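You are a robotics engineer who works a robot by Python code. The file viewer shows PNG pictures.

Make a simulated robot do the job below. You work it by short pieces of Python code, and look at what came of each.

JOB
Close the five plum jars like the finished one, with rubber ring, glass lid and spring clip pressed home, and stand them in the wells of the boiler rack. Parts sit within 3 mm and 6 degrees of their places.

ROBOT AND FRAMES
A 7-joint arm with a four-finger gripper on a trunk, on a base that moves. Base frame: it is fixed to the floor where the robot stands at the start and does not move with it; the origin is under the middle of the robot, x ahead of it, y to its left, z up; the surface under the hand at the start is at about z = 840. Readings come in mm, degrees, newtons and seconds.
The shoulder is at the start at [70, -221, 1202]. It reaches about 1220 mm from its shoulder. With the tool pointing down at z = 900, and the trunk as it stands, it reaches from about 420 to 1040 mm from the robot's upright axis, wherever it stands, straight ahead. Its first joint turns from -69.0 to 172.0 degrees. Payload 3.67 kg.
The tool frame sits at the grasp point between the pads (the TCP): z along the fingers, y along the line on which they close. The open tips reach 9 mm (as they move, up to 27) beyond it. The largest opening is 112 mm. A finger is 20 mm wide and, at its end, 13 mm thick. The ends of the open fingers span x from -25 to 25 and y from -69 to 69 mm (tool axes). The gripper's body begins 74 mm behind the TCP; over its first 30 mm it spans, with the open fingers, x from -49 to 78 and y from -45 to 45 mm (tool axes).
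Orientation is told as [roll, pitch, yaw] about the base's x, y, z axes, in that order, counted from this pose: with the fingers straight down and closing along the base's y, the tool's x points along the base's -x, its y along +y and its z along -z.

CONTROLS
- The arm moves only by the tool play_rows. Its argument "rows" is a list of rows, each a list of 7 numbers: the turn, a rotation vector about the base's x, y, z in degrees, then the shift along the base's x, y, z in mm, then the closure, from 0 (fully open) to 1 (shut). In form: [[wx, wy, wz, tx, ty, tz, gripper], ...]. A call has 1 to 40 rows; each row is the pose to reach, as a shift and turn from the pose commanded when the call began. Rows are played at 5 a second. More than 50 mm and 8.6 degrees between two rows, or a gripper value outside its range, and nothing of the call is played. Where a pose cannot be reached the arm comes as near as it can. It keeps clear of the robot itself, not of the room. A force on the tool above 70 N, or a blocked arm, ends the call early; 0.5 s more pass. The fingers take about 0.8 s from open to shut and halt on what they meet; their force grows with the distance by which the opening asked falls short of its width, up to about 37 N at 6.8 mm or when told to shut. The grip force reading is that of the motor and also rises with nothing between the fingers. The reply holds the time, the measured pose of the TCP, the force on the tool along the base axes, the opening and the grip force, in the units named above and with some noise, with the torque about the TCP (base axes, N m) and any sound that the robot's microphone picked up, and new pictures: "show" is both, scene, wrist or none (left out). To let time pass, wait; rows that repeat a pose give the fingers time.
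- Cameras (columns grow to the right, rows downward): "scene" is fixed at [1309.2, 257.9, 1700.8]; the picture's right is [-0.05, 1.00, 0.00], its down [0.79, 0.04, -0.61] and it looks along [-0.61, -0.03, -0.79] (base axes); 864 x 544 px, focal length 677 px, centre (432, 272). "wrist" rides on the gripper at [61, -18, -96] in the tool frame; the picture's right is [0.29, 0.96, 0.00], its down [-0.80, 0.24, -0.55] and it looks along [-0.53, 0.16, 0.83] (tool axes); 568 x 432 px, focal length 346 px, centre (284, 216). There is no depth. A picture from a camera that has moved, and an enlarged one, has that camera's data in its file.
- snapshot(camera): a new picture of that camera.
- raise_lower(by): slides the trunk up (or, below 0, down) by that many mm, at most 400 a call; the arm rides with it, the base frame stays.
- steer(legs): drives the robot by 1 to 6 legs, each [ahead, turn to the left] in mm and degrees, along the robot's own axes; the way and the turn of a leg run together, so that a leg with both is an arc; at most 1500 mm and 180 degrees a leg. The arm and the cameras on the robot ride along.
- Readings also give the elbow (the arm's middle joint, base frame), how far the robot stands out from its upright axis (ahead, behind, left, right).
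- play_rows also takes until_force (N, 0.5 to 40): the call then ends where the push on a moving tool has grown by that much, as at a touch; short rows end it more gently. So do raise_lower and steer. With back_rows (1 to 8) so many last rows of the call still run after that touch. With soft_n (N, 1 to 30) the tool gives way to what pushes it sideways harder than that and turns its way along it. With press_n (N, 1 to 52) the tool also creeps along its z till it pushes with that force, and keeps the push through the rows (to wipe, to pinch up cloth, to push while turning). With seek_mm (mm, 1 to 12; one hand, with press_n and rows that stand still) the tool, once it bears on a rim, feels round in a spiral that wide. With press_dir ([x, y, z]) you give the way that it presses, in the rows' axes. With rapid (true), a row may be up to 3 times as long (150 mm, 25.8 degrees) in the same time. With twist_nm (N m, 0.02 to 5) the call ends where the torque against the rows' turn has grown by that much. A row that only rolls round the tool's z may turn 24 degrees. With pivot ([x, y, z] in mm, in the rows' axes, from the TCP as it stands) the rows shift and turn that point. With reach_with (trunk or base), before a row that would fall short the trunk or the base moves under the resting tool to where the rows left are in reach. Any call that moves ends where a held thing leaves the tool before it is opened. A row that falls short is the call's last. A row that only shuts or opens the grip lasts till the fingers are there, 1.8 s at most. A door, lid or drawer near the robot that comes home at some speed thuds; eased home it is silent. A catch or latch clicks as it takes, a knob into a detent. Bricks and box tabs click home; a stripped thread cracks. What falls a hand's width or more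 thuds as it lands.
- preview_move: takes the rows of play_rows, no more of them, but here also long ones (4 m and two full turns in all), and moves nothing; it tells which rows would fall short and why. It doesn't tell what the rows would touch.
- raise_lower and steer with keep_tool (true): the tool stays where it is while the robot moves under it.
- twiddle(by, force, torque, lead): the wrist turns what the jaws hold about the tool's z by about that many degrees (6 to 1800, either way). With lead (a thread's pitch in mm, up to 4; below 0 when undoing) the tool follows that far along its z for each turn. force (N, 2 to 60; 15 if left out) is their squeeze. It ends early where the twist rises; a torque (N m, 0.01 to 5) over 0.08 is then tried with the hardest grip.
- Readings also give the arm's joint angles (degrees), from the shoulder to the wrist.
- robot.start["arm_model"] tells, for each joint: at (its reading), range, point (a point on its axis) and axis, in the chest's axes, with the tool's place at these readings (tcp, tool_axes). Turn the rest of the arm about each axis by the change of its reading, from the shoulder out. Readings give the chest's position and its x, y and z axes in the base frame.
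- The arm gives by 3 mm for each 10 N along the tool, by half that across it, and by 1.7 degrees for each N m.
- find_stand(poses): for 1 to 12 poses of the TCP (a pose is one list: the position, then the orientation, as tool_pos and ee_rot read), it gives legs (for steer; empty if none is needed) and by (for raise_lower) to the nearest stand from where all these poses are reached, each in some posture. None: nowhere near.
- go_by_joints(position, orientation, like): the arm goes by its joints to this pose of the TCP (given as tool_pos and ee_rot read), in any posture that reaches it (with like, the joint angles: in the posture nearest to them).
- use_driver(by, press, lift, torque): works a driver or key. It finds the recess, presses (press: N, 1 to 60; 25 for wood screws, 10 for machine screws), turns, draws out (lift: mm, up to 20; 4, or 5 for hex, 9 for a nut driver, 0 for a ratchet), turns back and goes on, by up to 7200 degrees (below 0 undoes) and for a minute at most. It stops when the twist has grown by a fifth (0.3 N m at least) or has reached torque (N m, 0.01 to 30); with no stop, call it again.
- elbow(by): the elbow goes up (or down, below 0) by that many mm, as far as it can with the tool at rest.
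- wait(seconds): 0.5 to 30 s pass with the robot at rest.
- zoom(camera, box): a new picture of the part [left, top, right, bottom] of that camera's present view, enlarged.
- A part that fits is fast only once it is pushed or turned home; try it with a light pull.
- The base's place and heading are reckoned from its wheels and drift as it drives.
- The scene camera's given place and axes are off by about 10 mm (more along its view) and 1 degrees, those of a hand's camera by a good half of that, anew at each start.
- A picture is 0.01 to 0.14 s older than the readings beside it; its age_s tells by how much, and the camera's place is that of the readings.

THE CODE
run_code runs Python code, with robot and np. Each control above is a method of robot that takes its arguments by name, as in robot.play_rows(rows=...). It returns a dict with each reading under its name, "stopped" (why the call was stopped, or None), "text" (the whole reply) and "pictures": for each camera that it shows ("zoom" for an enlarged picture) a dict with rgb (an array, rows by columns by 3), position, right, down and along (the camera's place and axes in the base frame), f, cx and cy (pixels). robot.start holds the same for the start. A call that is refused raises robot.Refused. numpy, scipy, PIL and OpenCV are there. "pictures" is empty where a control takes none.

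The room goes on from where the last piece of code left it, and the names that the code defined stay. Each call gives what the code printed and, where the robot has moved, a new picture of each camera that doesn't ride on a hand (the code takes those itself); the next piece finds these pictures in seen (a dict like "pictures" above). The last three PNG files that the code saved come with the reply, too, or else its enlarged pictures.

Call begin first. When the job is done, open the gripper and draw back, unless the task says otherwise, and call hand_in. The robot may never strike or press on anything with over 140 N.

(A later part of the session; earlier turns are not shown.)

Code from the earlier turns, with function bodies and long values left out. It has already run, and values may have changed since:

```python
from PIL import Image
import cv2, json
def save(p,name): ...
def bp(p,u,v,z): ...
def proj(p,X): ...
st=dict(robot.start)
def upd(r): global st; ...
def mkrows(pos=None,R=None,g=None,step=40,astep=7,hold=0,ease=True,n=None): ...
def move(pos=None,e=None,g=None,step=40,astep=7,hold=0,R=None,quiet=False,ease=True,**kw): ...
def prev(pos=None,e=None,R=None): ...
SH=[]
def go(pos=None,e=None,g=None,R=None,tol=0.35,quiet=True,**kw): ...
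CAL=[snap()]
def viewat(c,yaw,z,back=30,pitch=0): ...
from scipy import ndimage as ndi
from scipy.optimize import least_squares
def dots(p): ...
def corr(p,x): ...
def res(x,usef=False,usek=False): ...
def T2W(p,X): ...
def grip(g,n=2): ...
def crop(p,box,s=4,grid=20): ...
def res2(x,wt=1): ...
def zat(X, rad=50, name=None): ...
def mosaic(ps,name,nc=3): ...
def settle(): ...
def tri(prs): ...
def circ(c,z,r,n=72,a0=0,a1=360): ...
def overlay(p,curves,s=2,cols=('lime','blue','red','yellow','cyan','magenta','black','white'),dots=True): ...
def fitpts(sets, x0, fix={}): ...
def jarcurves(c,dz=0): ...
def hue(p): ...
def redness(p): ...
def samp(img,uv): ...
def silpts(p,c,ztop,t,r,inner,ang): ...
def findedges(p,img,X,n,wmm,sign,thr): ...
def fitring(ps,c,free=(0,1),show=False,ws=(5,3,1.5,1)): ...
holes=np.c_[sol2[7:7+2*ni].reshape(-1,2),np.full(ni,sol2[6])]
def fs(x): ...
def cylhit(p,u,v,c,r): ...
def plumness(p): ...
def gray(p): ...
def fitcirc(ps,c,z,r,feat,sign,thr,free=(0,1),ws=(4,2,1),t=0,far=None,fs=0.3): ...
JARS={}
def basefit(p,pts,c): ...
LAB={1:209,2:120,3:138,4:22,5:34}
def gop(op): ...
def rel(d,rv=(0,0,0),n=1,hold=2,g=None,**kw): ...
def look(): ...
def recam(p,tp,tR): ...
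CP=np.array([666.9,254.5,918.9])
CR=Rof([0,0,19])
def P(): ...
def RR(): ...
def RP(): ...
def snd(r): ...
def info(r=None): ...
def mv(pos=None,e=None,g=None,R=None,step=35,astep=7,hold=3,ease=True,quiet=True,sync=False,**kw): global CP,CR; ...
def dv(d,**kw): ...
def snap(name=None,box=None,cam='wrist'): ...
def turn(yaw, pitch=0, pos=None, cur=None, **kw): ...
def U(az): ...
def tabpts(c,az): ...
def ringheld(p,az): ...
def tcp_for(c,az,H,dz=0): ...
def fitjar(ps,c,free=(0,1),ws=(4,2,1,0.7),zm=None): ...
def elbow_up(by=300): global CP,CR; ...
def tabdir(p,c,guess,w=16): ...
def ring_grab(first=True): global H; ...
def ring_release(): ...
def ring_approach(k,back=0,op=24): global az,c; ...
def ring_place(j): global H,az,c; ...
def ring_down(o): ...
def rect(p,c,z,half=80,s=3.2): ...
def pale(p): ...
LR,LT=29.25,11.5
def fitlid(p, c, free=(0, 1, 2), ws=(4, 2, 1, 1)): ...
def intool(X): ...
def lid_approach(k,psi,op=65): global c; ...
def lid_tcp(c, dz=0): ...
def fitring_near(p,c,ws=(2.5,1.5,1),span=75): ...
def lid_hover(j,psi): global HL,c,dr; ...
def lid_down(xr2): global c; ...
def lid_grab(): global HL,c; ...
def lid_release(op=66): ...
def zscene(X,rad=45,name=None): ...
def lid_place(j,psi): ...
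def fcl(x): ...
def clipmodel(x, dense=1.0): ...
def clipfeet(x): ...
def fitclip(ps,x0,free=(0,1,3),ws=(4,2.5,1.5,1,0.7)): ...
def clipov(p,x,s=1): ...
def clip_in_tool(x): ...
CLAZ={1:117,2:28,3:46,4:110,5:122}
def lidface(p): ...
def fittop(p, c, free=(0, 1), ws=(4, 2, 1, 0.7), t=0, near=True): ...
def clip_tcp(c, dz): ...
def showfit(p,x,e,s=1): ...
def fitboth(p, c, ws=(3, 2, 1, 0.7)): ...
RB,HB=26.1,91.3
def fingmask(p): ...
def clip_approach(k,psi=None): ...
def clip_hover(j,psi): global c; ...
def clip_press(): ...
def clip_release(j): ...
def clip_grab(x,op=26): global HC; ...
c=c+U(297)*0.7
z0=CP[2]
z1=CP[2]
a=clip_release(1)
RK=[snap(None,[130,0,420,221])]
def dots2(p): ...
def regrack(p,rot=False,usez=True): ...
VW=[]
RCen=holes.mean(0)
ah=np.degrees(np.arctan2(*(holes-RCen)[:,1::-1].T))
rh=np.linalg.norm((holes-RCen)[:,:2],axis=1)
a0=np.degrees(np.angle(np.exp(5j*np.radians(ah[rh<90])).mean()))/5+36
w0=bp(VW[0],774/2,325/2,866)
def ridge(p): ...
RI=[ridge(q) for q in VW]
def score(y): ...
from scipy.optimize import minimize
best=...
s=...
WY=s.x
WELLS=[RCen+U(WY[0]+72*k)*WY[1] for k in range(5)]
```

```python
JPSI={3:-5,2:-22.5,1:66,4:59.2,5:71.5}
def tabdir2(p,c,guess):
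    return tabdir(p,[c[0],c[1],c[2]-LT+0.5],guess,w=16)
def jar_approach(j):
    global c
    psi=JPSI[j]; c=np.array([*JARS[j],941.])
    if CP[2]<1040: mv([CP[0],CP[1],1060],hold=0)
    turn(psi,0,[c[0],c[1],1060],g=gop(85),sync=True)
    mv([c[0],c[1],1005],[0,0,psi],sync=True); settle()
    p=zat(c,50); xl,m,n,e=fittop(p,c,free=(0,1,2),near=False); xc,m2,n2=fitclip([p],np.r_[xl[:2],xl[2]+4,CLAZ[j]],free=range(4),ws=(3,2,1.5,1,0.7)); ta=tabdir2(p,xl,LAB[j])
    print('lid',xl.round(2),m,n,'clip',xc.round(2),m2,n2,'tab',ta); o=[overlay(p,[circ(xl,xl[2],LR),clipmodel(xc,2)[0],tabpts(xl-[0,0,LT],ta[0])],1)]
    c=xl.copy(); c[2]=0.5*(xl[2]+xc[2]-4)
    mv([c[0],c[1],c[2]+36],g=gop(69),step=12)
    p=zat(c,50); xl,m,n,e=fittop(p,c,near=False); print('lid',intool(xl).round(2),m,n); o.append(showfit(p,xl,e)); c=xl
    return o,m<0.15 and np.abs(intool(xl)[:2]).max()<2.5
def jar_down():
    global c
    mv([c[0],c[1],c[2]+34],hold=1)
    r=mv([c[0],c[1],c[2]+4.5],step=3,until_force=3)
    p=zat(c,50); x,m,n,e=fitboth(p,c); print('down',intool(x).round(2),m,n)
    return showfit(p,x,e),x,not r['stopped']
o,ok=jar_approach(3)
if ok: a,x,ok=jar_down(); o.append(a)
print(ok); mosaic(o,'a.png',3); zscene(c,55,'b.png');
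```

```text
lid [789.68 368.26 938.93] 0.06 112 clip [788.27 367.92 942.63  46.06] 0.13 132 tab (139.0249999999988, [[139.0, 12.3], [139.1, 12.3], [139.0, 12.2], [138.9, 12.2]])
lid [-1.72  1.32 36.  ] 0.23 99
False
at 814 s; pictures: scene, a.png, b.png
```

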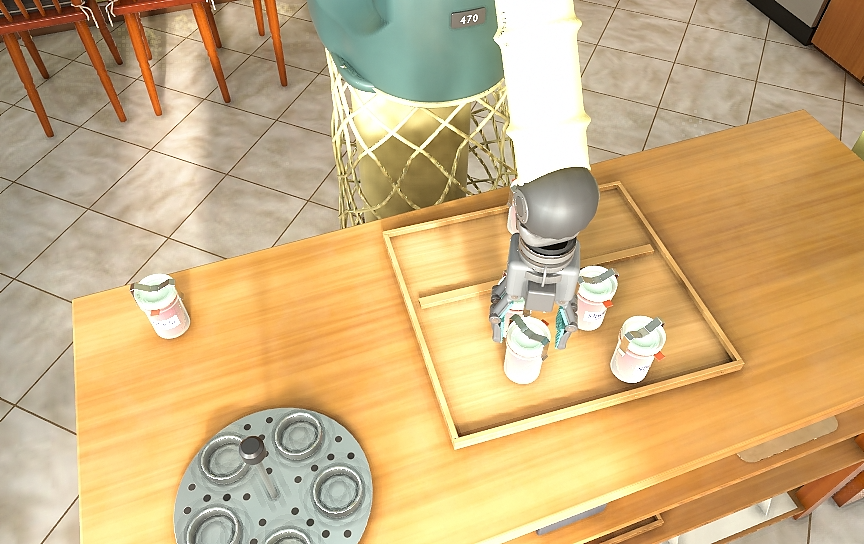

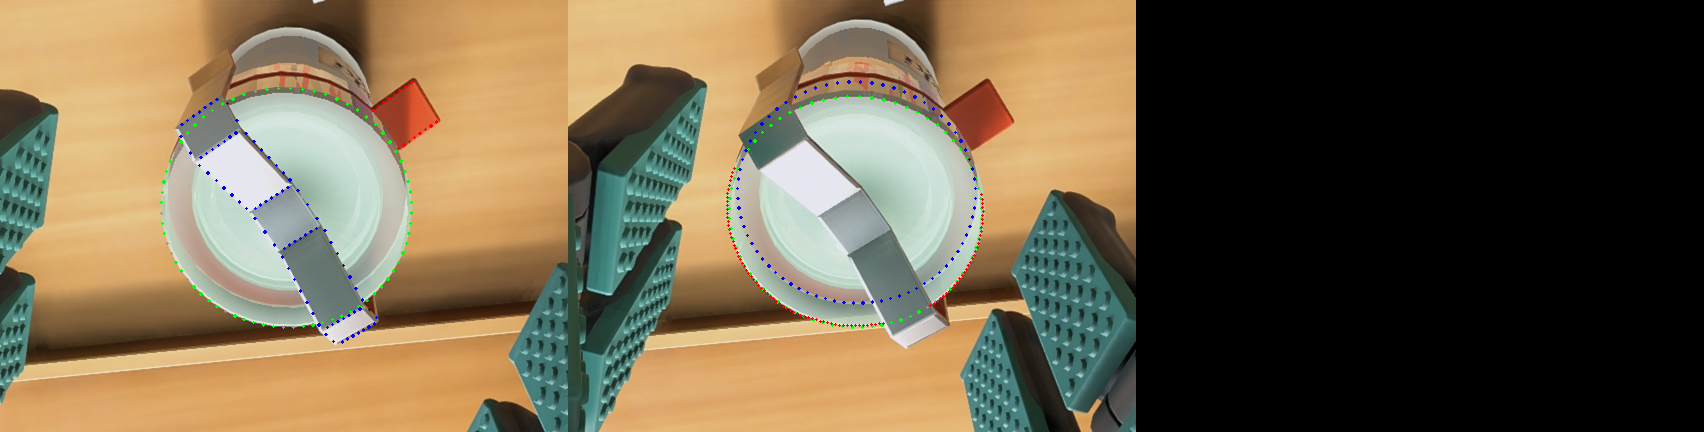

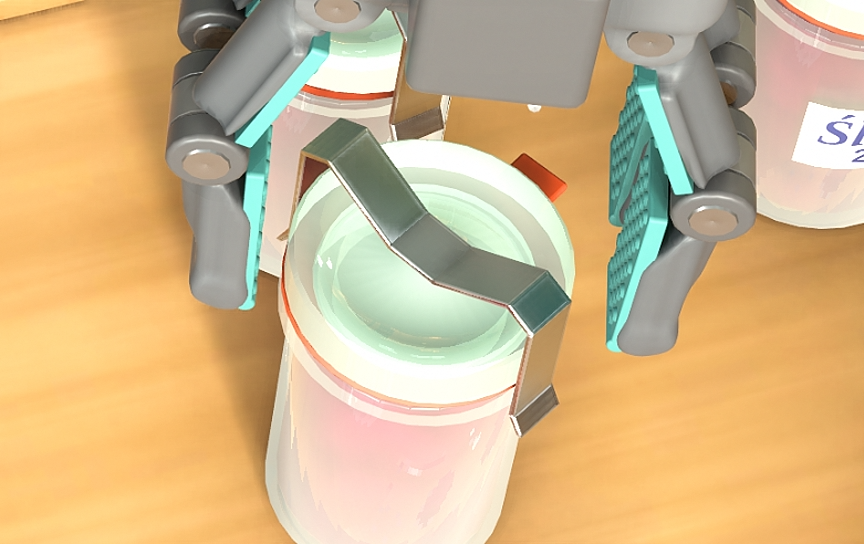

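```python
def jar_near():
    global c
    p=zat(c,50); xl,m,n,e=fittop(p,c,free=(0,1,2),near=False); print('lid',xl.round(2),intool(xl).round(2),m,n); c=xl
    return showfit(p,xl,e),m<0.12 and np.abs(intool(xl)[:2]).max()<3
def jar_down():
    global c
    mv([c[0],c[1],c[2]+34],hold=3)
    a,ok=jar_near()
    mv([c[0],c[1],c[2]+32],hold=1)
    r=mv([c[0],c[1],c[2]+4.5],step=3,until_force=3)
    p=zat(c,50); x,m,n,e=fittop(p,c,free=(0,1,2),near=False); xb,m2,n2,e2=fitboth(p,x); print('down',intool(x).round(2),m,n,intool(xb).round(2),m2,n2)
    return showfit(p,x,e),x,not r['stopped']
a0_,ok=jar_near()
if ok: a,x,ok=jar_down()
print(ok); save({'rgb':a},'a.png'); zscene(c,55,'b.png');
```

```text
lid [789.58 369.06 941.31] [ 0.17  0.88 33.46] 0.07 104
lid [789.19 368.89 942.06] [ 0.37 -0.11 33.26] 0.06 104
down [-0.53  0.22  5.47] 0.06 75 [-0.35  0.14  5.47] 0.15 (91, 40)
True
at 819 s; pictures: scene, a.png, b.png
```

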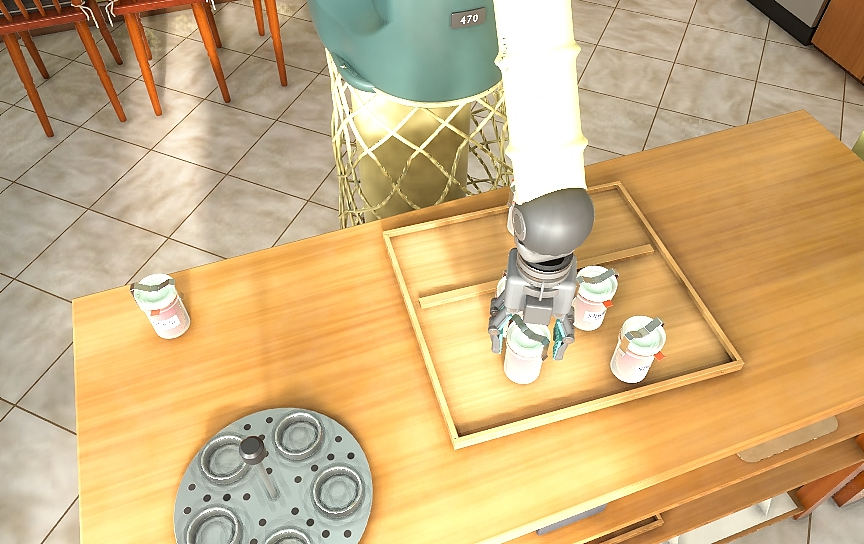

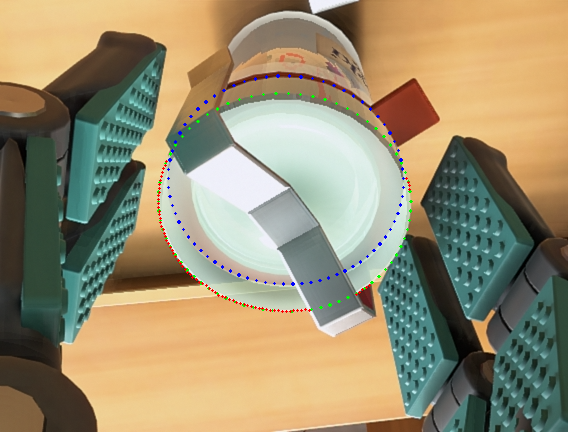

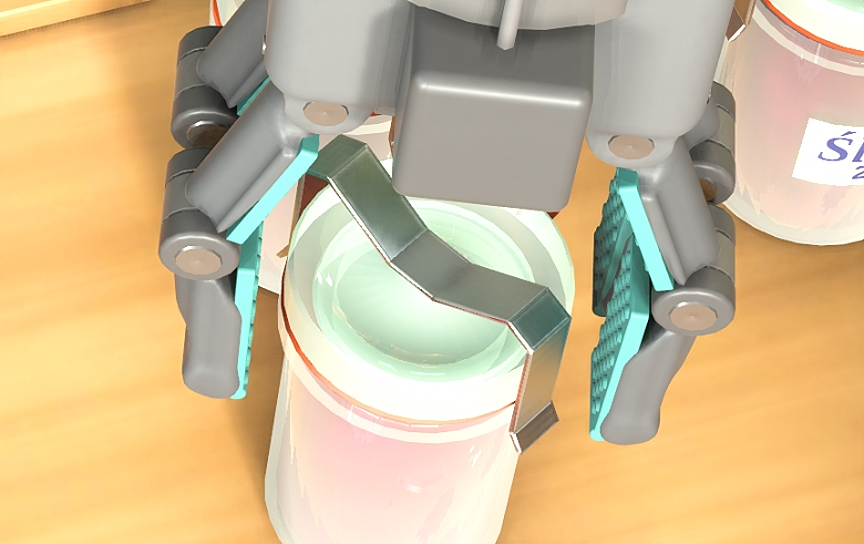

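```python
def fitfoot(p,c,ws=(2.5,1.5,1,0.7),span=60):
    x=np.array(c[:3],float); pl=pale(p); d=np.array(p['position'])[:2]-x[:2]; a0=np.arctan2(d[1],d[0])
    ang=a0+np.radians(np.arange(-span,span+1,2)); n2=np.c_[np.cos(ang),np.sin(ang)]
    for w in ws:
        e,nn,ok,sc=findedges(p,pl,np.c_[x[:2]+RB*n2,np.full(len(n2),x[2])],n2,w,-1,0.012)
        s=least_squares(lambda y:(((proj(p,np.c_[y+RB*n2,np.full(len(n2),x[2])])-e)*nn).sum(1)/np.median(sc))[ok],x[:2],loss='cauchy',f_scale=0.25); x[:2]=s.x
    return x,round(float(np.median(np.abs(s.fun))),2),int(ok.sum()),e[ok]
def jar_grab(x):
    global HJ,HF
    dv([0.7*(x[0]-CP[0]),0.7*(x[1]-CP[1]),0],g=gop(61),hold=2)
    dv([0,0,0],g=gop(49),hold=5,quiet=False)
    dv([0,0,12],step=3,hold=4,quiet=False); F=st['mean force'][2]
    x=x+[0,0,12]; p=zat(x-[0,0,20],50); xl,m,n,e=fittop(p,x,free=(0,1,2),near=False); HJ=intool(xl)
    xf,m2,n2,e2=fitfoot(p,xl-[0,0,HB]); HF=intool(xf); print('lid',HJ.round(2),m,n,'foot',HF.round(2),m2,n2)
    return showfit(p,xl,np.r_[e,e2]),F<-2.2 and 55<st['opening']<59.5 and m2<0.2
a,ok=jar_grab(x); print(ok); save({'rgb':a},'a.png'); zscene(c,65,'b.png');
```

```text
t 821.5 cmd [789.6 369.  946.6] read [789.2, 369.5, 946.3] [-0.1, 0.1, -5.1] F [-0.56, -0.2, 0.6] T [-0.01, -0.03, -0.02] op 57.1 gf 37.0 stop None 
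t 823.6 cmd [789.6 369.  958.6] read [789.5, 369.7, 956.0] [-0.1, 0.0, -5.1] F [0.23, -0.09, -2.92] T [-0.04, -0.02, 0.0] op 57.1 gf 36.5 stop None 
lid [1.11 0.03 3.52] 0.03 46 foot [ 0.26  0.31 94.82] 0.0 61
True
at 824 s; pictures: scene, a.png, b.png
```

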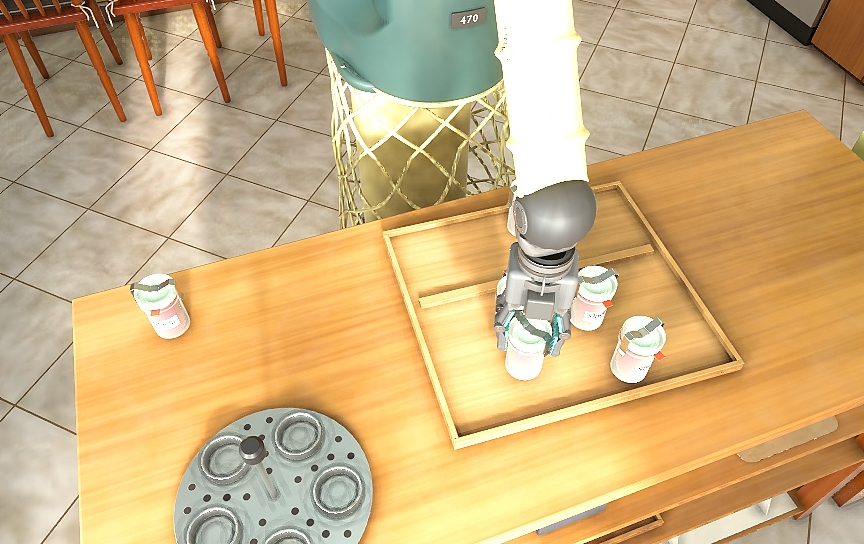

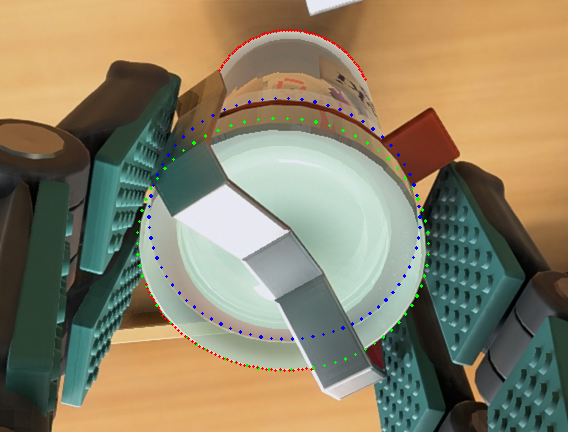

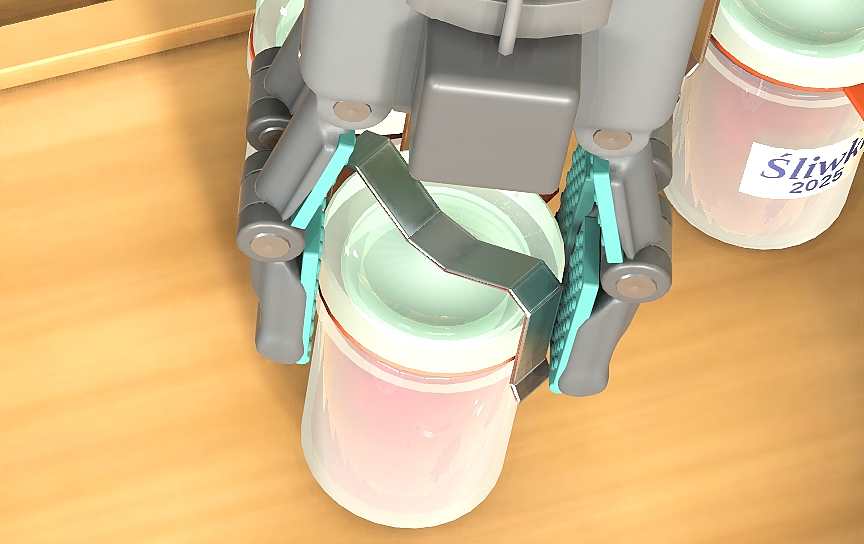

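```python
def fitrim(p,w,span=100):
    im=ridge(p); d=np.array(p['position'])[:2]-w[:2]; a0=np.degrees(np.arctan2(d[1],d[0]))
    tp,tR=p['tp'],p['tR']; M=fingmask(p)
    X=np.vstack([circ(tp+tR@HF,(tp+tR@HF)[2],RB+1.0),circ(tp,tp[2]-26,31),circ(tp,tp[2]+8,33)]); Mj=np.zeros((432,568),np.uint8)
    cv2.fillConvexPoly(Mj,cv2.convexHull(proj(p,X).astype(np.float32)).astype(np.int32),1); M=M+Mj
    def sc(y):
        uv=proj(p,circ(y,w[2],WY[3],80,a0-span,a0+span)); return uv
    ok=samp(M,sc(w[:2]))<0.1; ok&=sc(w[:2])[:,1]>2
    G_=[(dx,dy) for dx in np.arange(-3.5,3.6,0.15) for dy in np.arange(-3.5,3.6,0.15)]
    S=[samp(im,sc(w[:2]+g)[ok]).mean() for g in G_]
    return np.array(G_[int(np.argmax(S))]),round(max(S),1),int(ok.sum())
def foot_tcp(w,dz): return np.array([w[0],w[1],w[2]+dz])-CR@HF
def well_look(w):
    p=snap(None,[150,0,430,213]); p2=snap()
    try: d,m,n=regrack(p2)
    except Exception: d,m,n=np.zeros(3),9,0
    wr=np.r_[w[:2],WY[2]+w[2]-850]; dr_,s,n2=fitrim(p,wr)
    print('holes',(WELLS[WK]+d-w).round(2),m,n,'rim',dr_.round(2),s,n2)
    return p,WELLS[WK]+d,w+np.r_[dr_,0],(m,n,s,n2)
def well_hover(k,psi,zc=1085):
    global WK,w
    WK=k; w=WELLS[k].copy()
    mv([CP[0],CP[1],zc],step=25,hold=0)
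    turn(psi,0,[w[0],w[1],zc],step=28,astep=6,sync=True)
    mv(foot_tcp(w,45),[0,0,psi],step=22,sync=True); settle()
    p,w1,w2,q=well_look(w); o=[overlay(p,[circ(w2,WY[2],WY[3]),circ(CP+CR@HF,(CP+CR@HF)[2],RB)],1,cols=('red','blue'))]
    return o,w1,w2,q
HF=np.array([0.1,0.3,95.8])
o,w1,w2,q=well_hover(2,23.6); info()
mosaic([cv2.resize(o[0],None,fx=2,fy=2)],'a.png',1); save(SH[-1],'b.png')
```

```text
holes [-0.37 -0.01  0.04] 0.02 6 rim [0.25 0.4 ] 35.5 64
t 832.4 cmd [909.9  64.2 990.6] read [909.2, 63.6, 990.5] [0.0, 0.2, 23.6] F [0.1, -0.34, -2.96] T [-0.03, -0.02, 0.01] op 57.1 gf 36.2 stop None
at 832 s; pictures: scene, a.png, b.png
```

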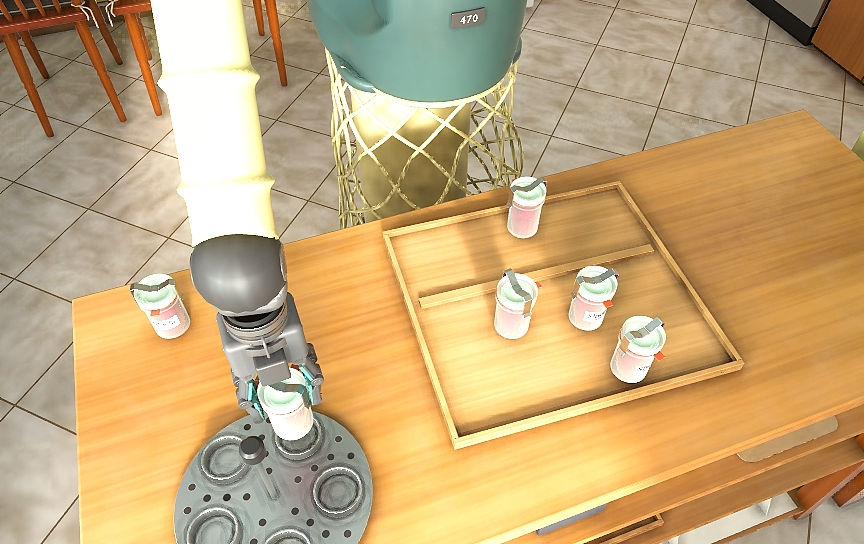

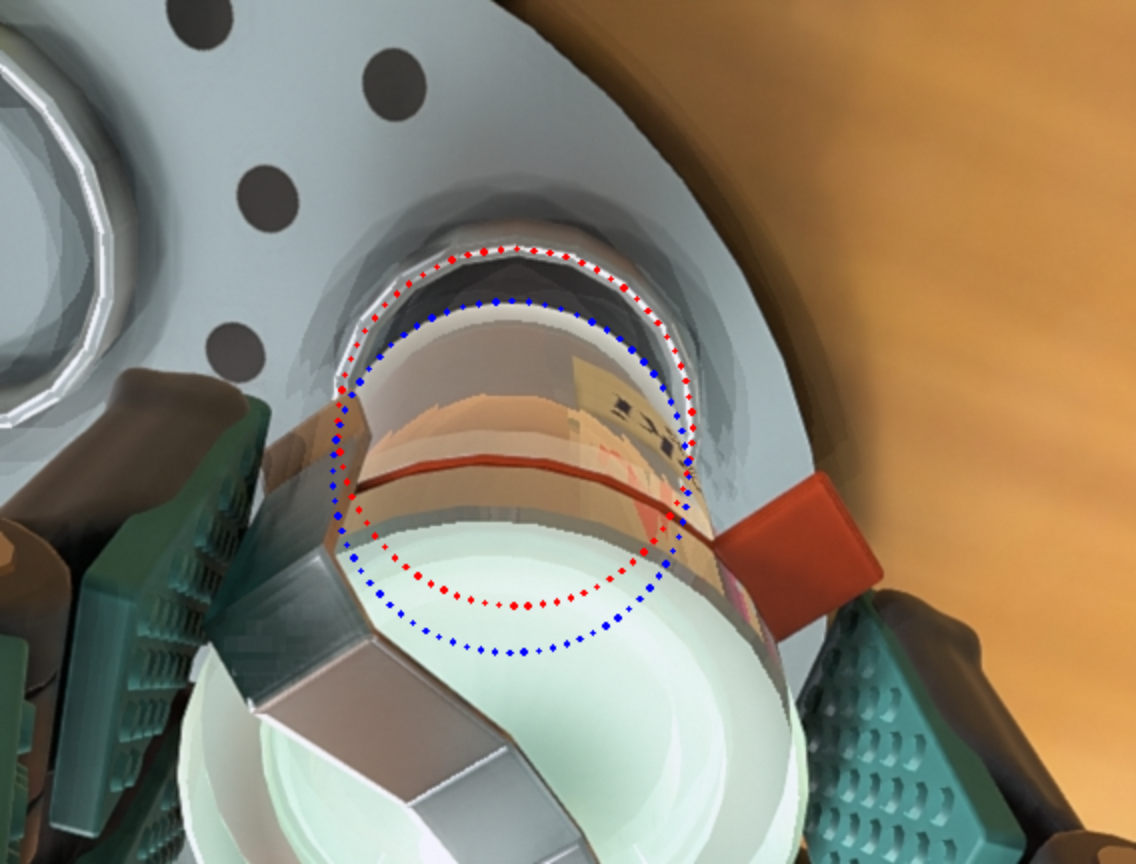

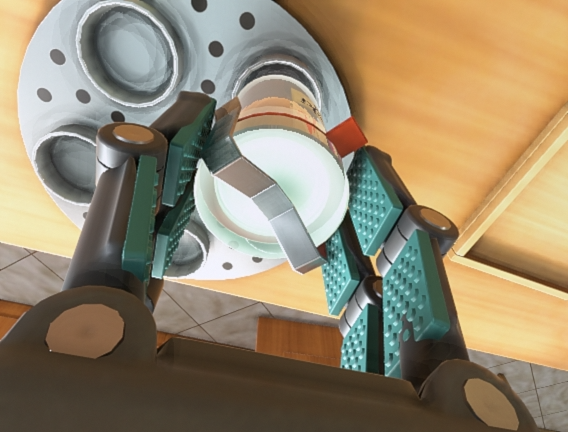

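```python
def well_down(w1,w2,q):
    global w
    def comb(w1,w2,q):
        if q[0]<0.15 and q[1]>=3 and np.linalg.norm((w1-w2)[:2])<2: return np.r_[(w1[:2]+w2[:2])/2,0.5*(w1[2]+850)]
        return w2
    w=comb(w1,w2,q); o=[]
    for it in range(3):
        mv(foot_tcp(w,25-it),step=10,hold=4)
        p,w1,w2,q=well_look(w); wn=comb(w1,w2,q); sh=np.linalg.norm((wn-w)[:2]); w=wn
        if sh<0.6: break
    o.append(overlay(p,[circ(w,WY[2],WY[3]),circ(CP+CR@HF,(CP+CR@HF)[2],RB)],1,cols=('red','blue')))
    mv(foot_tcp(w,21),hold=2)
    r=mv(foot_tcp(w,-5),step=1.5,ease=False,hold=0,until_force=4); settle(); info()
    gap=CP[2]-foot_tcp(w,0)[2]; print('foot over the plate',round(gap,2))
    o.append(snap(None,[150,0,430,213]))
    return o,gap<3 and bool(r['stopped'])
def jar_release():
    if st['mean force'][2]<-0.8: dv([0,0,-0.6],hold=3,quiet=False)
    dv([0,0,0],g=gop(70),hold=4,quiet=False)
    r=dv([0,0,50],step=6,hold=0,until_force=4)
    dv([0,0,25],g=gop(85))
    return zat([w[0],w[1],935],55)
o,ok=well_down(w1,w2,q); print(ok)
if ok: o.append(jar_release())
mosaic(o,'a.png',3); zscene([w[0],w[1],900],75,'b.png');
```

```text
holes [-0.44 -1.07  0.85] 0.05 8 rim [ 0.25 -0.5 ] 30.3 62
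holes [-0.87 -0.77  0.21] 0.04 8 rim [-0.2  -0.35] 32.2 62
holes [-0.21  0.83 -0.05] 0.04 8 rim [0.4  1.15] 27.7 62
t 840.6 cmd [909.9  64.8 947.4] read [910.4, 64.2, 947.4] [-0.1, 0.1, 23.7] F [0.3, -0.1, -1.8] T [-0.04, -0.06, -0.02] op 57.1 gf 35.3 stop stopped in row 17: the force on the tool changed by as much as was asked; the commanded pose now lies on the row's line, as far along as the tool got 
t 841.1 cmd [909.9  64.8 947.4] read [910.5, 64.2, 947.4] [0.0, 0.2, 23.6] F [-0.32, 0.1, -1.89] T [-0.05, -0.02, 0.03] op 57.1 gf 36.2 stop None 
foot over the plate 1.46
True
t 842.0 cmd [909.9  64.8 946.8] read [911.0, 64.9, 947.3] [0.0, 0.2, 23.6] F [-0.2, 0.08, -1.54] T [-0.02, 0.0, -0.02] op 57.1 gf 36.4 stop None 
t 843.4 cmd [909.9  64.8 946.8] read [910.6, 64.4, 946.3] [0.2, -0.1, 23.7] F [-0.15, -0.01, -0.28] T [-0.03, 0.02, -0.01] op 69.7 gf 0.0 stop None
at 847 s; pictures: scene, a.png, b.png
```

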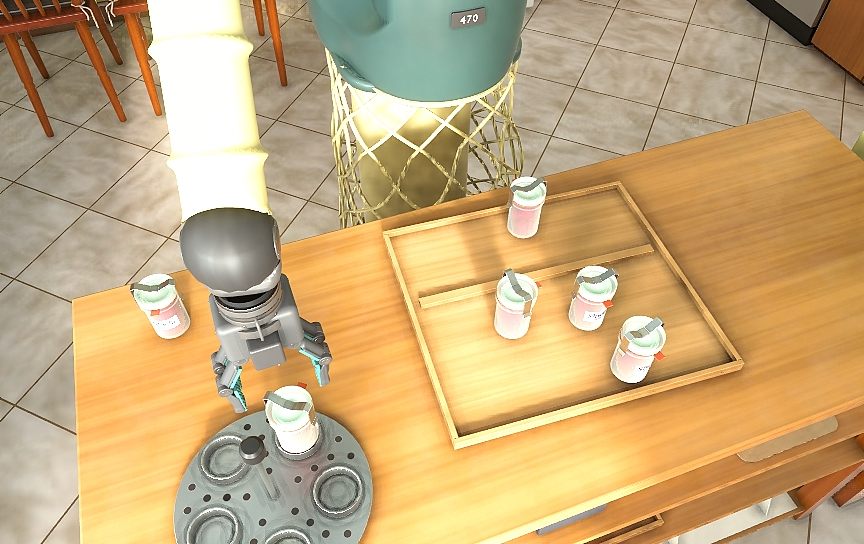

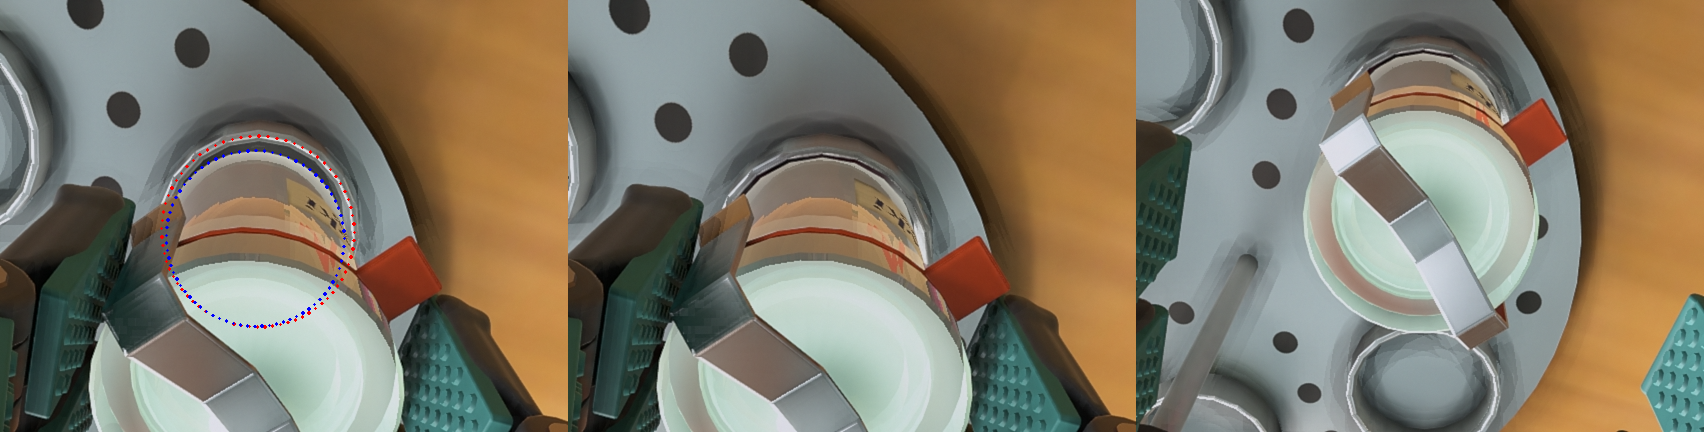

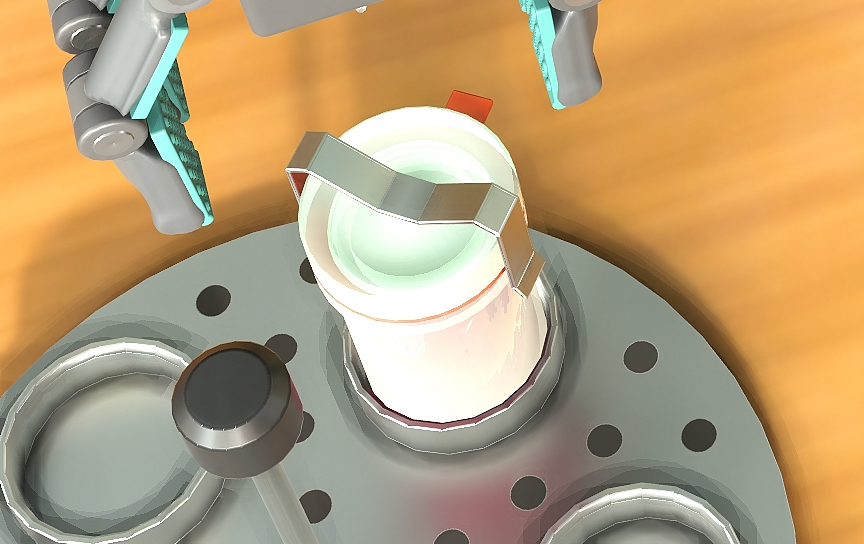

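```python
def jar_pick(j):
    global c,HF
    psi=JPSI[j]; c=np.array([*JARS[j],941.])
    if CP[2]<1070: mv([CP[0],CP[1],1075],hold=0)
    turn(psi,0,[c[0],c[1],1070],g=gop(85),sync=True)
    mv([c[0],c[1],1005],[0,0,psi],sync=True); settle()
    p=zat(c,50); xl,m,n,e=fittop(p,c,free=(0,1,2),near=False); xc,m2,n2=fitclip([p],np.r_[xl[:2],xl[2]+4,CLAZ[j]],free=range(4),ws=(3,2,1.5,1,0.7)); ta=tabdir2(p,xl,LAB[j])
    print('lid',xl.round(2),m,n,'clip',xc.round(2),m2,n2,'tab',ta); o=[overlay(p,[circ(xl,xl[2],LR),clipmodel(xc,2)[0],tabpts(xl-[0,0,LT],ta[0])],1)]
    if m>0.12 or abs(xc[3]-CLAZ[j])>2 or abs(xl[2]-941)>3.5: print('CHECK'); return o,False
    c=xl.copy()
    mv([c[0],c[1],c[2]+38],g=gop(69),step=12)
    a,ok=jar_near()
    if not ok: return o+[a],False
    a,x,ok=jar_down(); o.append(a)
    if not ok or np.abs(intool(x)-[0,0,4.5]).max()>2.5: print('CHECK'); return o,False
    a,ok=jar_grab(x); o.append(a)
    zf=0.5*(HF[2]+intool(x+[0,0,12])[2]+HB); HF=HF+[-0.2*(zf-HF[2]),0.05*(zf-HF[2]),zf-HF[2]]; print('HF',HF.round(2))
    return o,ok
o,ok=jar_pick(2); print(ok,st['joint angles']); mosaic(o,'a.png',3)
```

```text
lid [713.19 355.4  939.96] 0.06 110 clip [712.04 354.96 944.13  28.06] 0.08 119 tab (119.99999999999886, [[120.0, 12.3], [120.0, 12.3], [119.9, 12.3], [119.9, 12.2]])
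lid [712.11 356.22 940.77] [ 1.46  0.24 37.18] 0.05 104
lid [712.4  356.23 940.33] [-1.200e-01  2.000e-02  3.444e+01] 0.06 103
down [0.33 0.11 4.88] 0.05 74 [0.34 0.07 4.88] 0.07 (90, 41)
t 862.5 cmd [712.2 356.4 944.8] read [713.1, 355.5, 945.3] [0.1, -0.3, -22.5] F [-0.34, -0.92, 0.96] T [-0.03, 0.02, 0.01] op 56.8 gf 36.7 stop None 
t 864.6 cmd [712.2 356.4 956.8] read [714.6, 355.1, 956.7] [0.2, -0.2, -22.5] F [-0.06, -0.21, -3.06] T [0.01, -0.02, 0.03] op 56.8 gf 37.2 stop None 
lid [-0.32  0.16  4.74] 0.03 46 foot [ 6.000e-02 -7.000e-02  9.603e+01] 0.07 61
HF [ 5.000e-02 -7.000e-02  9.611e+01]
True [143.2, -13.1, 6.5, 115.4, 14.2, -26.9, 44.1]
at 865 s; pictures: scene, a.png
```

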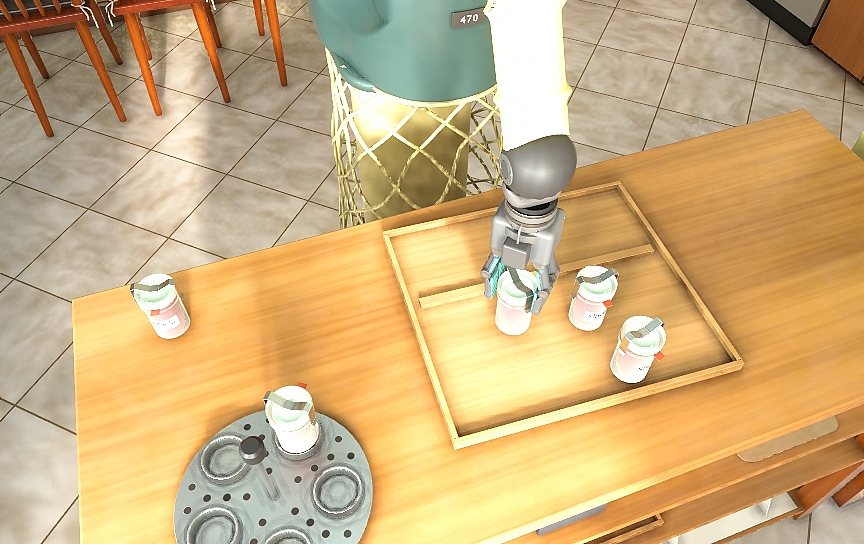

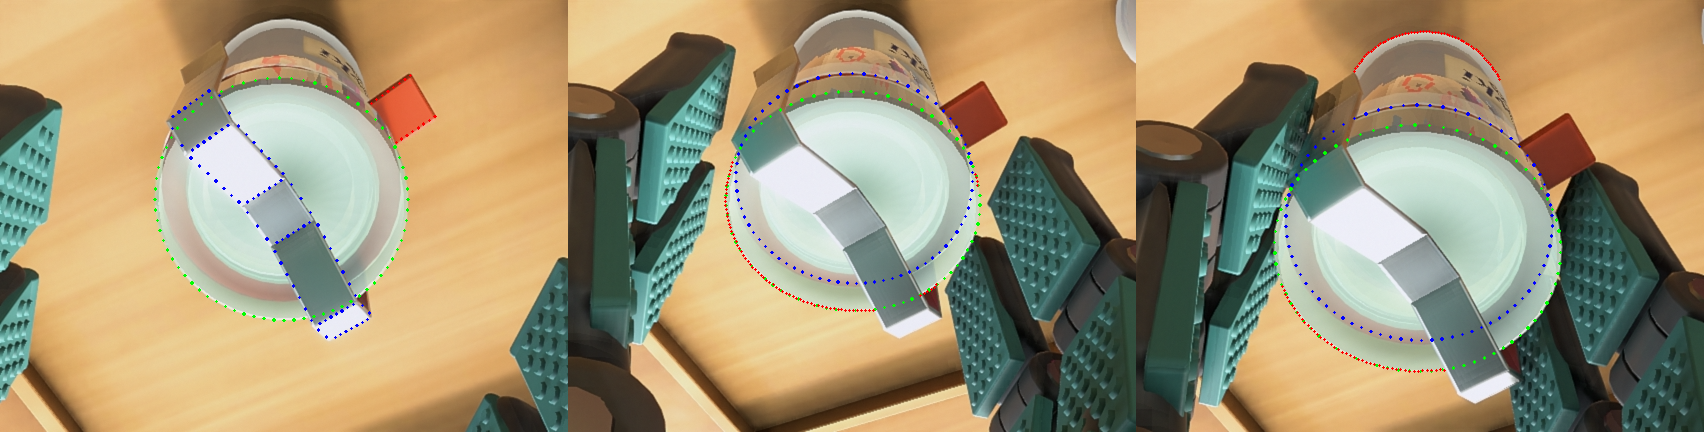

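```python
def jar_place(k,psi,zc=1085):
    o,w1,w2,q=well_hover(k,psi,zc)
    if st['stopped'] or np.linalg.norm((w2-w)[:2])>3.4 or st['mean force'][2]>-2: print('CHECK'); info(); return o,False
    o2,ok=well_down(w1,w2,q); o+=o2
    if ok: o.append(jar_release())
    return o,ok
o,ok=jar_place(1,-48); print(ok,st['joint angles'],st['elbow'])
mosaic(o,'a.png',2); zscene([w[0],w[1],900],75,'b.png');
```

```text
holes [-0.38 -1.31  0.35] 0.05 3 rim [ 0.4 -1.4] 39.9 68
holes [-0.74  0.12  1.17] 0.06 5 rim [ 0.1 -0.2] 48.3 63
t 879.1 cmd [983.2 126.6 945.8] read [982.6, 127.8, 945.8] [0.1, 0.0, -47.9] F [0.7, -0.1, -1.7] T [-0.05, -0.04, 0.0] op 56.8 gf 36.4 stop stopped in row 18: the force on the tool changed by as much as was asked; the commanded pose now lies on the row's line, as far along as the tool got 
t 879.6 cmd [983.2 126.6 945.8] read [982.6, 127.8, 945.8] [0.1, 0.0, -47.9] F [0.37, 0.22, -1.87] T [0.02, -0.04, 0.0] op 56.8 gf 36.4 stop None 
foot over the plate -0.99
t 880.4 cmd [983.2 126.6 945.2] read [982.6, 127.8, 945.8] [0.1, 0.0, -47.9] F [0.77, 0.26, -1.3] T [-0.03, -0.07, -0.01] op 56.8 gf 36.9 stop None 
t 881.8 cmd [983.2 126.6 945.2] read [982.9, 127.5, 945.3] [0.1, 0.1, -47.9] F [0.13, 0.13, -0.23] T [-0.03, -0.02, 0.0] op 70.3 gf 0.1 stop None 
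True [134.1, 4.4, -15.4, 87.8, 11.2, -47.1, 47.7] [604.6, 117.9, 1540.0]
at 886 s; pictures: scene, a.png, b.png
```

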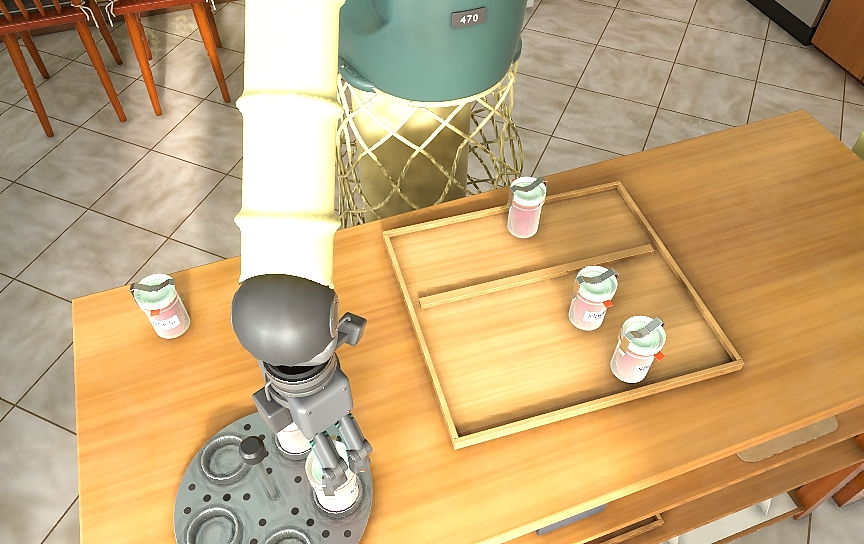

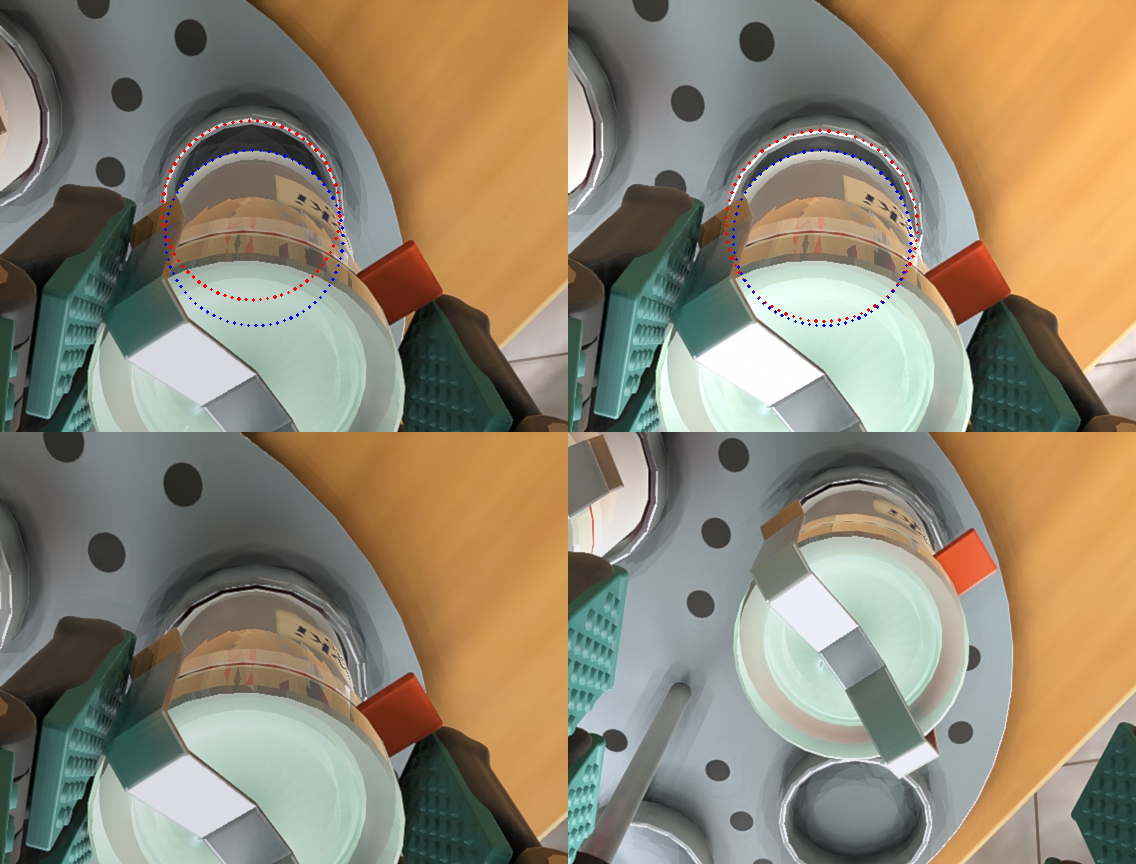

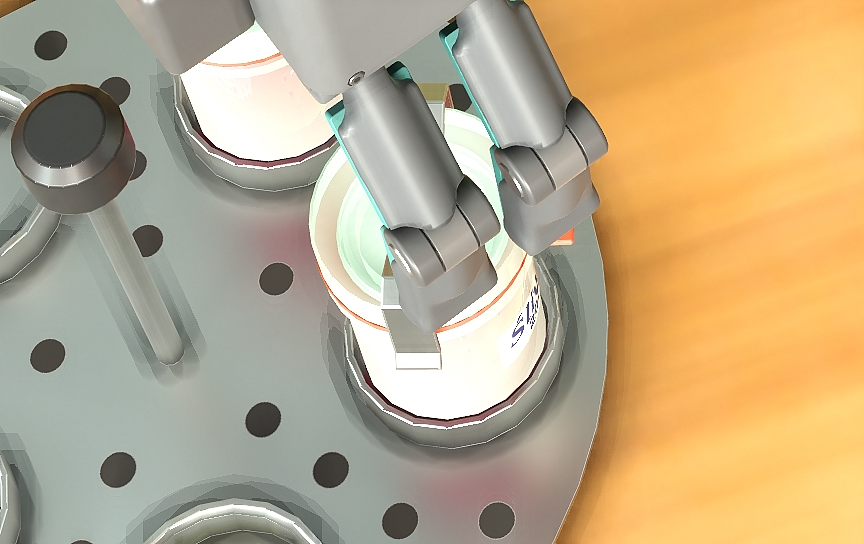

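```python
print(JARS, JPSI, WELLS, CLAZ, LAB)
print(CP)
info()
snap('s.png',None,'scene')
```

```text
{1: array([507.57637463, 379.90217837]), 2: array([714.23296486, 355.90422444]), 3: array([788.46403435, 367.3065727 ]), 4: array([691.8, 469.6]), 5: array([778.41346597, 521.88633372])} {3: -5, 2: -22.5, 1: 66, 4: 59.2, 5: 71.5} [array([1065.82478656,   77.79469717,  850.03984507]), array([983.30801505, 128.05843924, 850.03984507]), array([910.00527091,  65.11267648, 850.03984507]), array([947.21845507, -24.05368641, 850.03984507]), array([1043.52021186,  -16.21576658,  850.03984507])] {1: np.float64(117.13431037774356), 2: np.float64(28.26745372285414), 3: np.float64(45.54959016114365), 4: 110, 5: np.float64(122.18404173242506)} {1: 209, 2: 120, 3: 138, 4: 22, 5: 34}
[ 983.16862619  126.5693992  1020.2       ]
t 885.7 cmd [ 983.2  126.6 1020.2] read [983.7, 126.2, 1019.2] [0.0, 0.1, -47.9] F [-0.03, -0.11, 0.35] T [-0.02, 0.01, 0.0] op 84.4 gf 0.1 stop None
at 886 s; pictures: s.png
```

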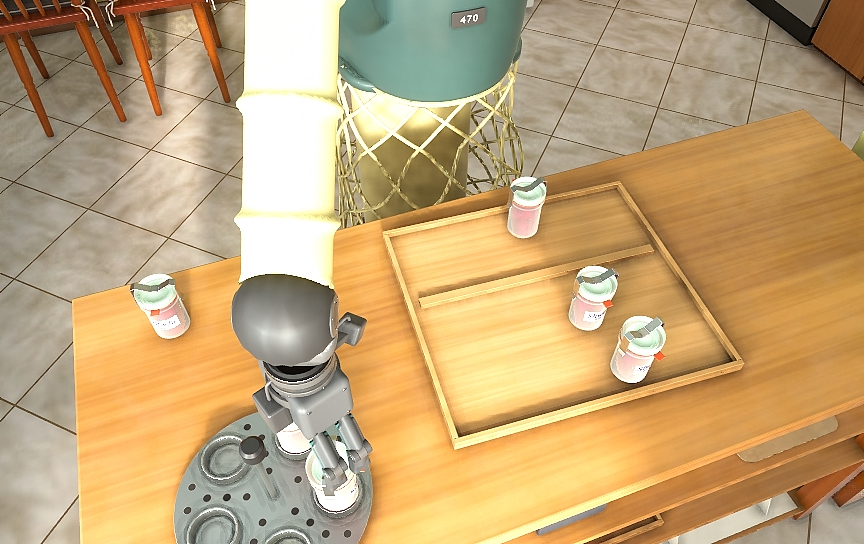

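```python
o,ok=jar_pick(4); print(ok); info(); mosaic(o,'a.png',3)
```

```text
lid [692.89 470.17 940.36] 0.05 104 clip [691.59 468.65 945.23 109.85] 0.16 130 tab (24.00000000000002, [[11.7, 10.7], [24.1, 12.6], [24.1, 12.8], [24.0, 12.9]])
lid [692.18 469.82 941.57] [ 0.76  0.43 36.79] 0.05 104
lid [692.27 469.69 941.11] [ 0.16 -0.14 34.46] 0.06 104
down [ 0.56 -0.33  3.65] 0.05 75 [ 0.63 -0.33  3.65] 0.08 (89, 41)
t 902.1 cmd [692.3 469.2 945.6] read [692.3, 468.9, 946.2] [0.3, 0.1, 59.1] F [-1.13, 0.01, 0.38] T [0.0, 0.03, 0.03] op 56.7 gf 36.3 stop None 
t 904.2 cmd [692.3 469.2 957.6] read [693.9, 468.9, 956.9] [0.2, 0.1, 59.1] F [0.2, -0.17, -3.07] T [0.01, 0.0, 0.01] op 56.7 gf 36.1 stop None 
lid [-1.06  0.05  4.78] 0.02 47 foot [-0.14  0.2  96.08] 0.08 61
HF [-3.000e-02  1.700e-01  9.551e+01]
True
t 904.2 cmd [692.3 469.2 957.6] read [693.9, 468.9, 956.9] [0.2, 0.1, 59.1] F [0.2, -0.17, -3.07] T [0.01, 0.0, 0.01] op 56.7 gf 36.1 stop None
at 904 s; pictures: scene, a.png
```

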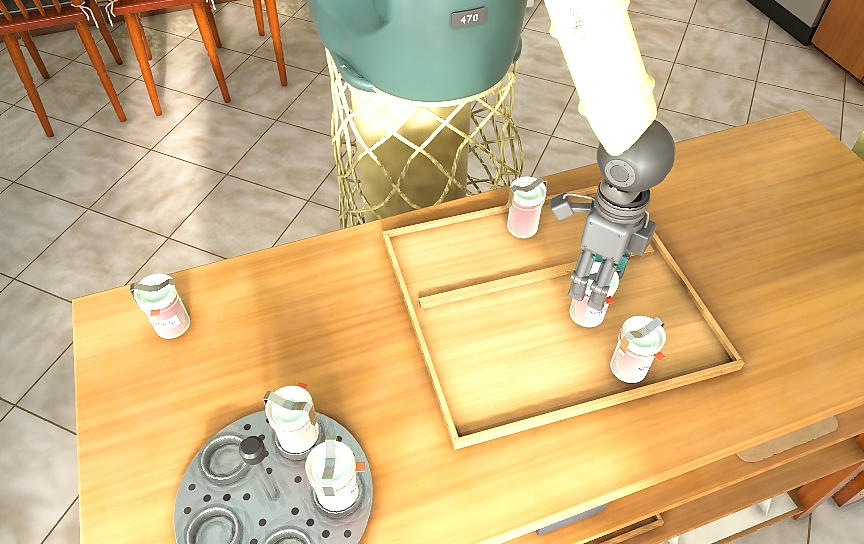

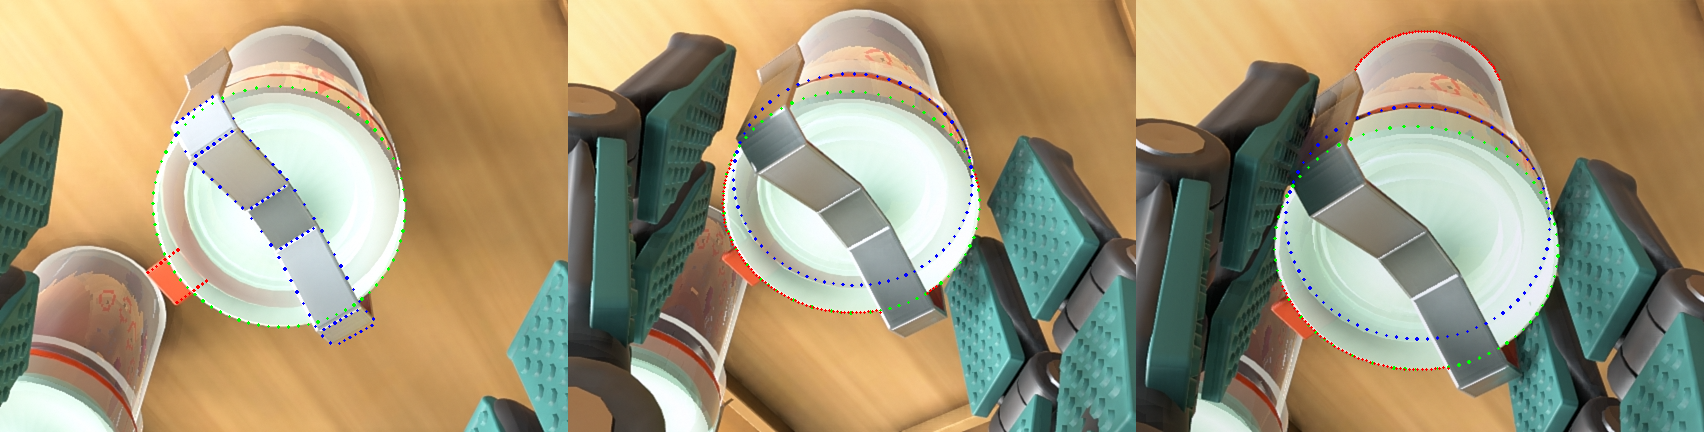

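```python
print(prev([WELLS[4][0],WELLS[4][1],1125],[0,0,-12]))
print(prev([WELLS[4][0],WELLS[4][1],945],[0,0,-12]))
print(prev([WELLS[0][0],WELLS[0][1],1125],[0,0,60]))
print(prev([WELLS[0][0],WELLS[0][1],945],[0,0,60]))
print(st.get('elbow'))
```

```text
every row is in reach
{'stopped': None, 'text': 'every row is in reach', 'every row is in reach': '', 'pictures': {}}
every row is in reach
{'stopped': None, 'text': 'every row is in reach', 'every row is in reach': '', 'pictures': {}}
every row is in reach
{'stopped': None, 'text': 'every row is in reach', 'every row is in reach': '', 'pictures': {}}
every row is in reach
{'stopped': None, 'text': 'every row is in reach', 'every row is in reach': '', 'pictures': {}}
[526.7, 238.3, 1562.4]
at 904 s; pictures: scene
```

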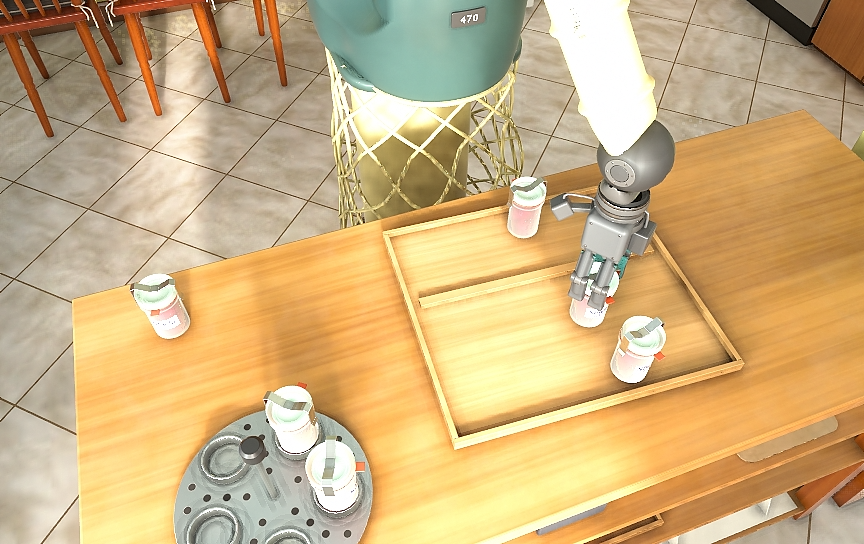

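```python
o,w1,w2,q=well_hover(4,-12,1125); info(); print(w1,w2,q); mosaic(o+[snap()],'a.png',2)
```

```text
holes [-0.93  0.76  0.61] 0.03 8 rim [-0.05  0.55] 46.4 65
t 915.6 cmd [1042.9  -15.9  990.5] read [1042.4, -15.5, 990.4] [0.1, 0.1, -12.4] F [0.23, -0.17, -3.12] T [0.01, -0.01, 0.02] op 56.7 gf 35.7 stop None 
[1042.59071368  -15.45590755  850.65372485] [1043.47021186  -15.66576658  850.03984507] (0.03, 8, np.float64(46.4), 65)
at 916 s; pictures: scene, a.png
```

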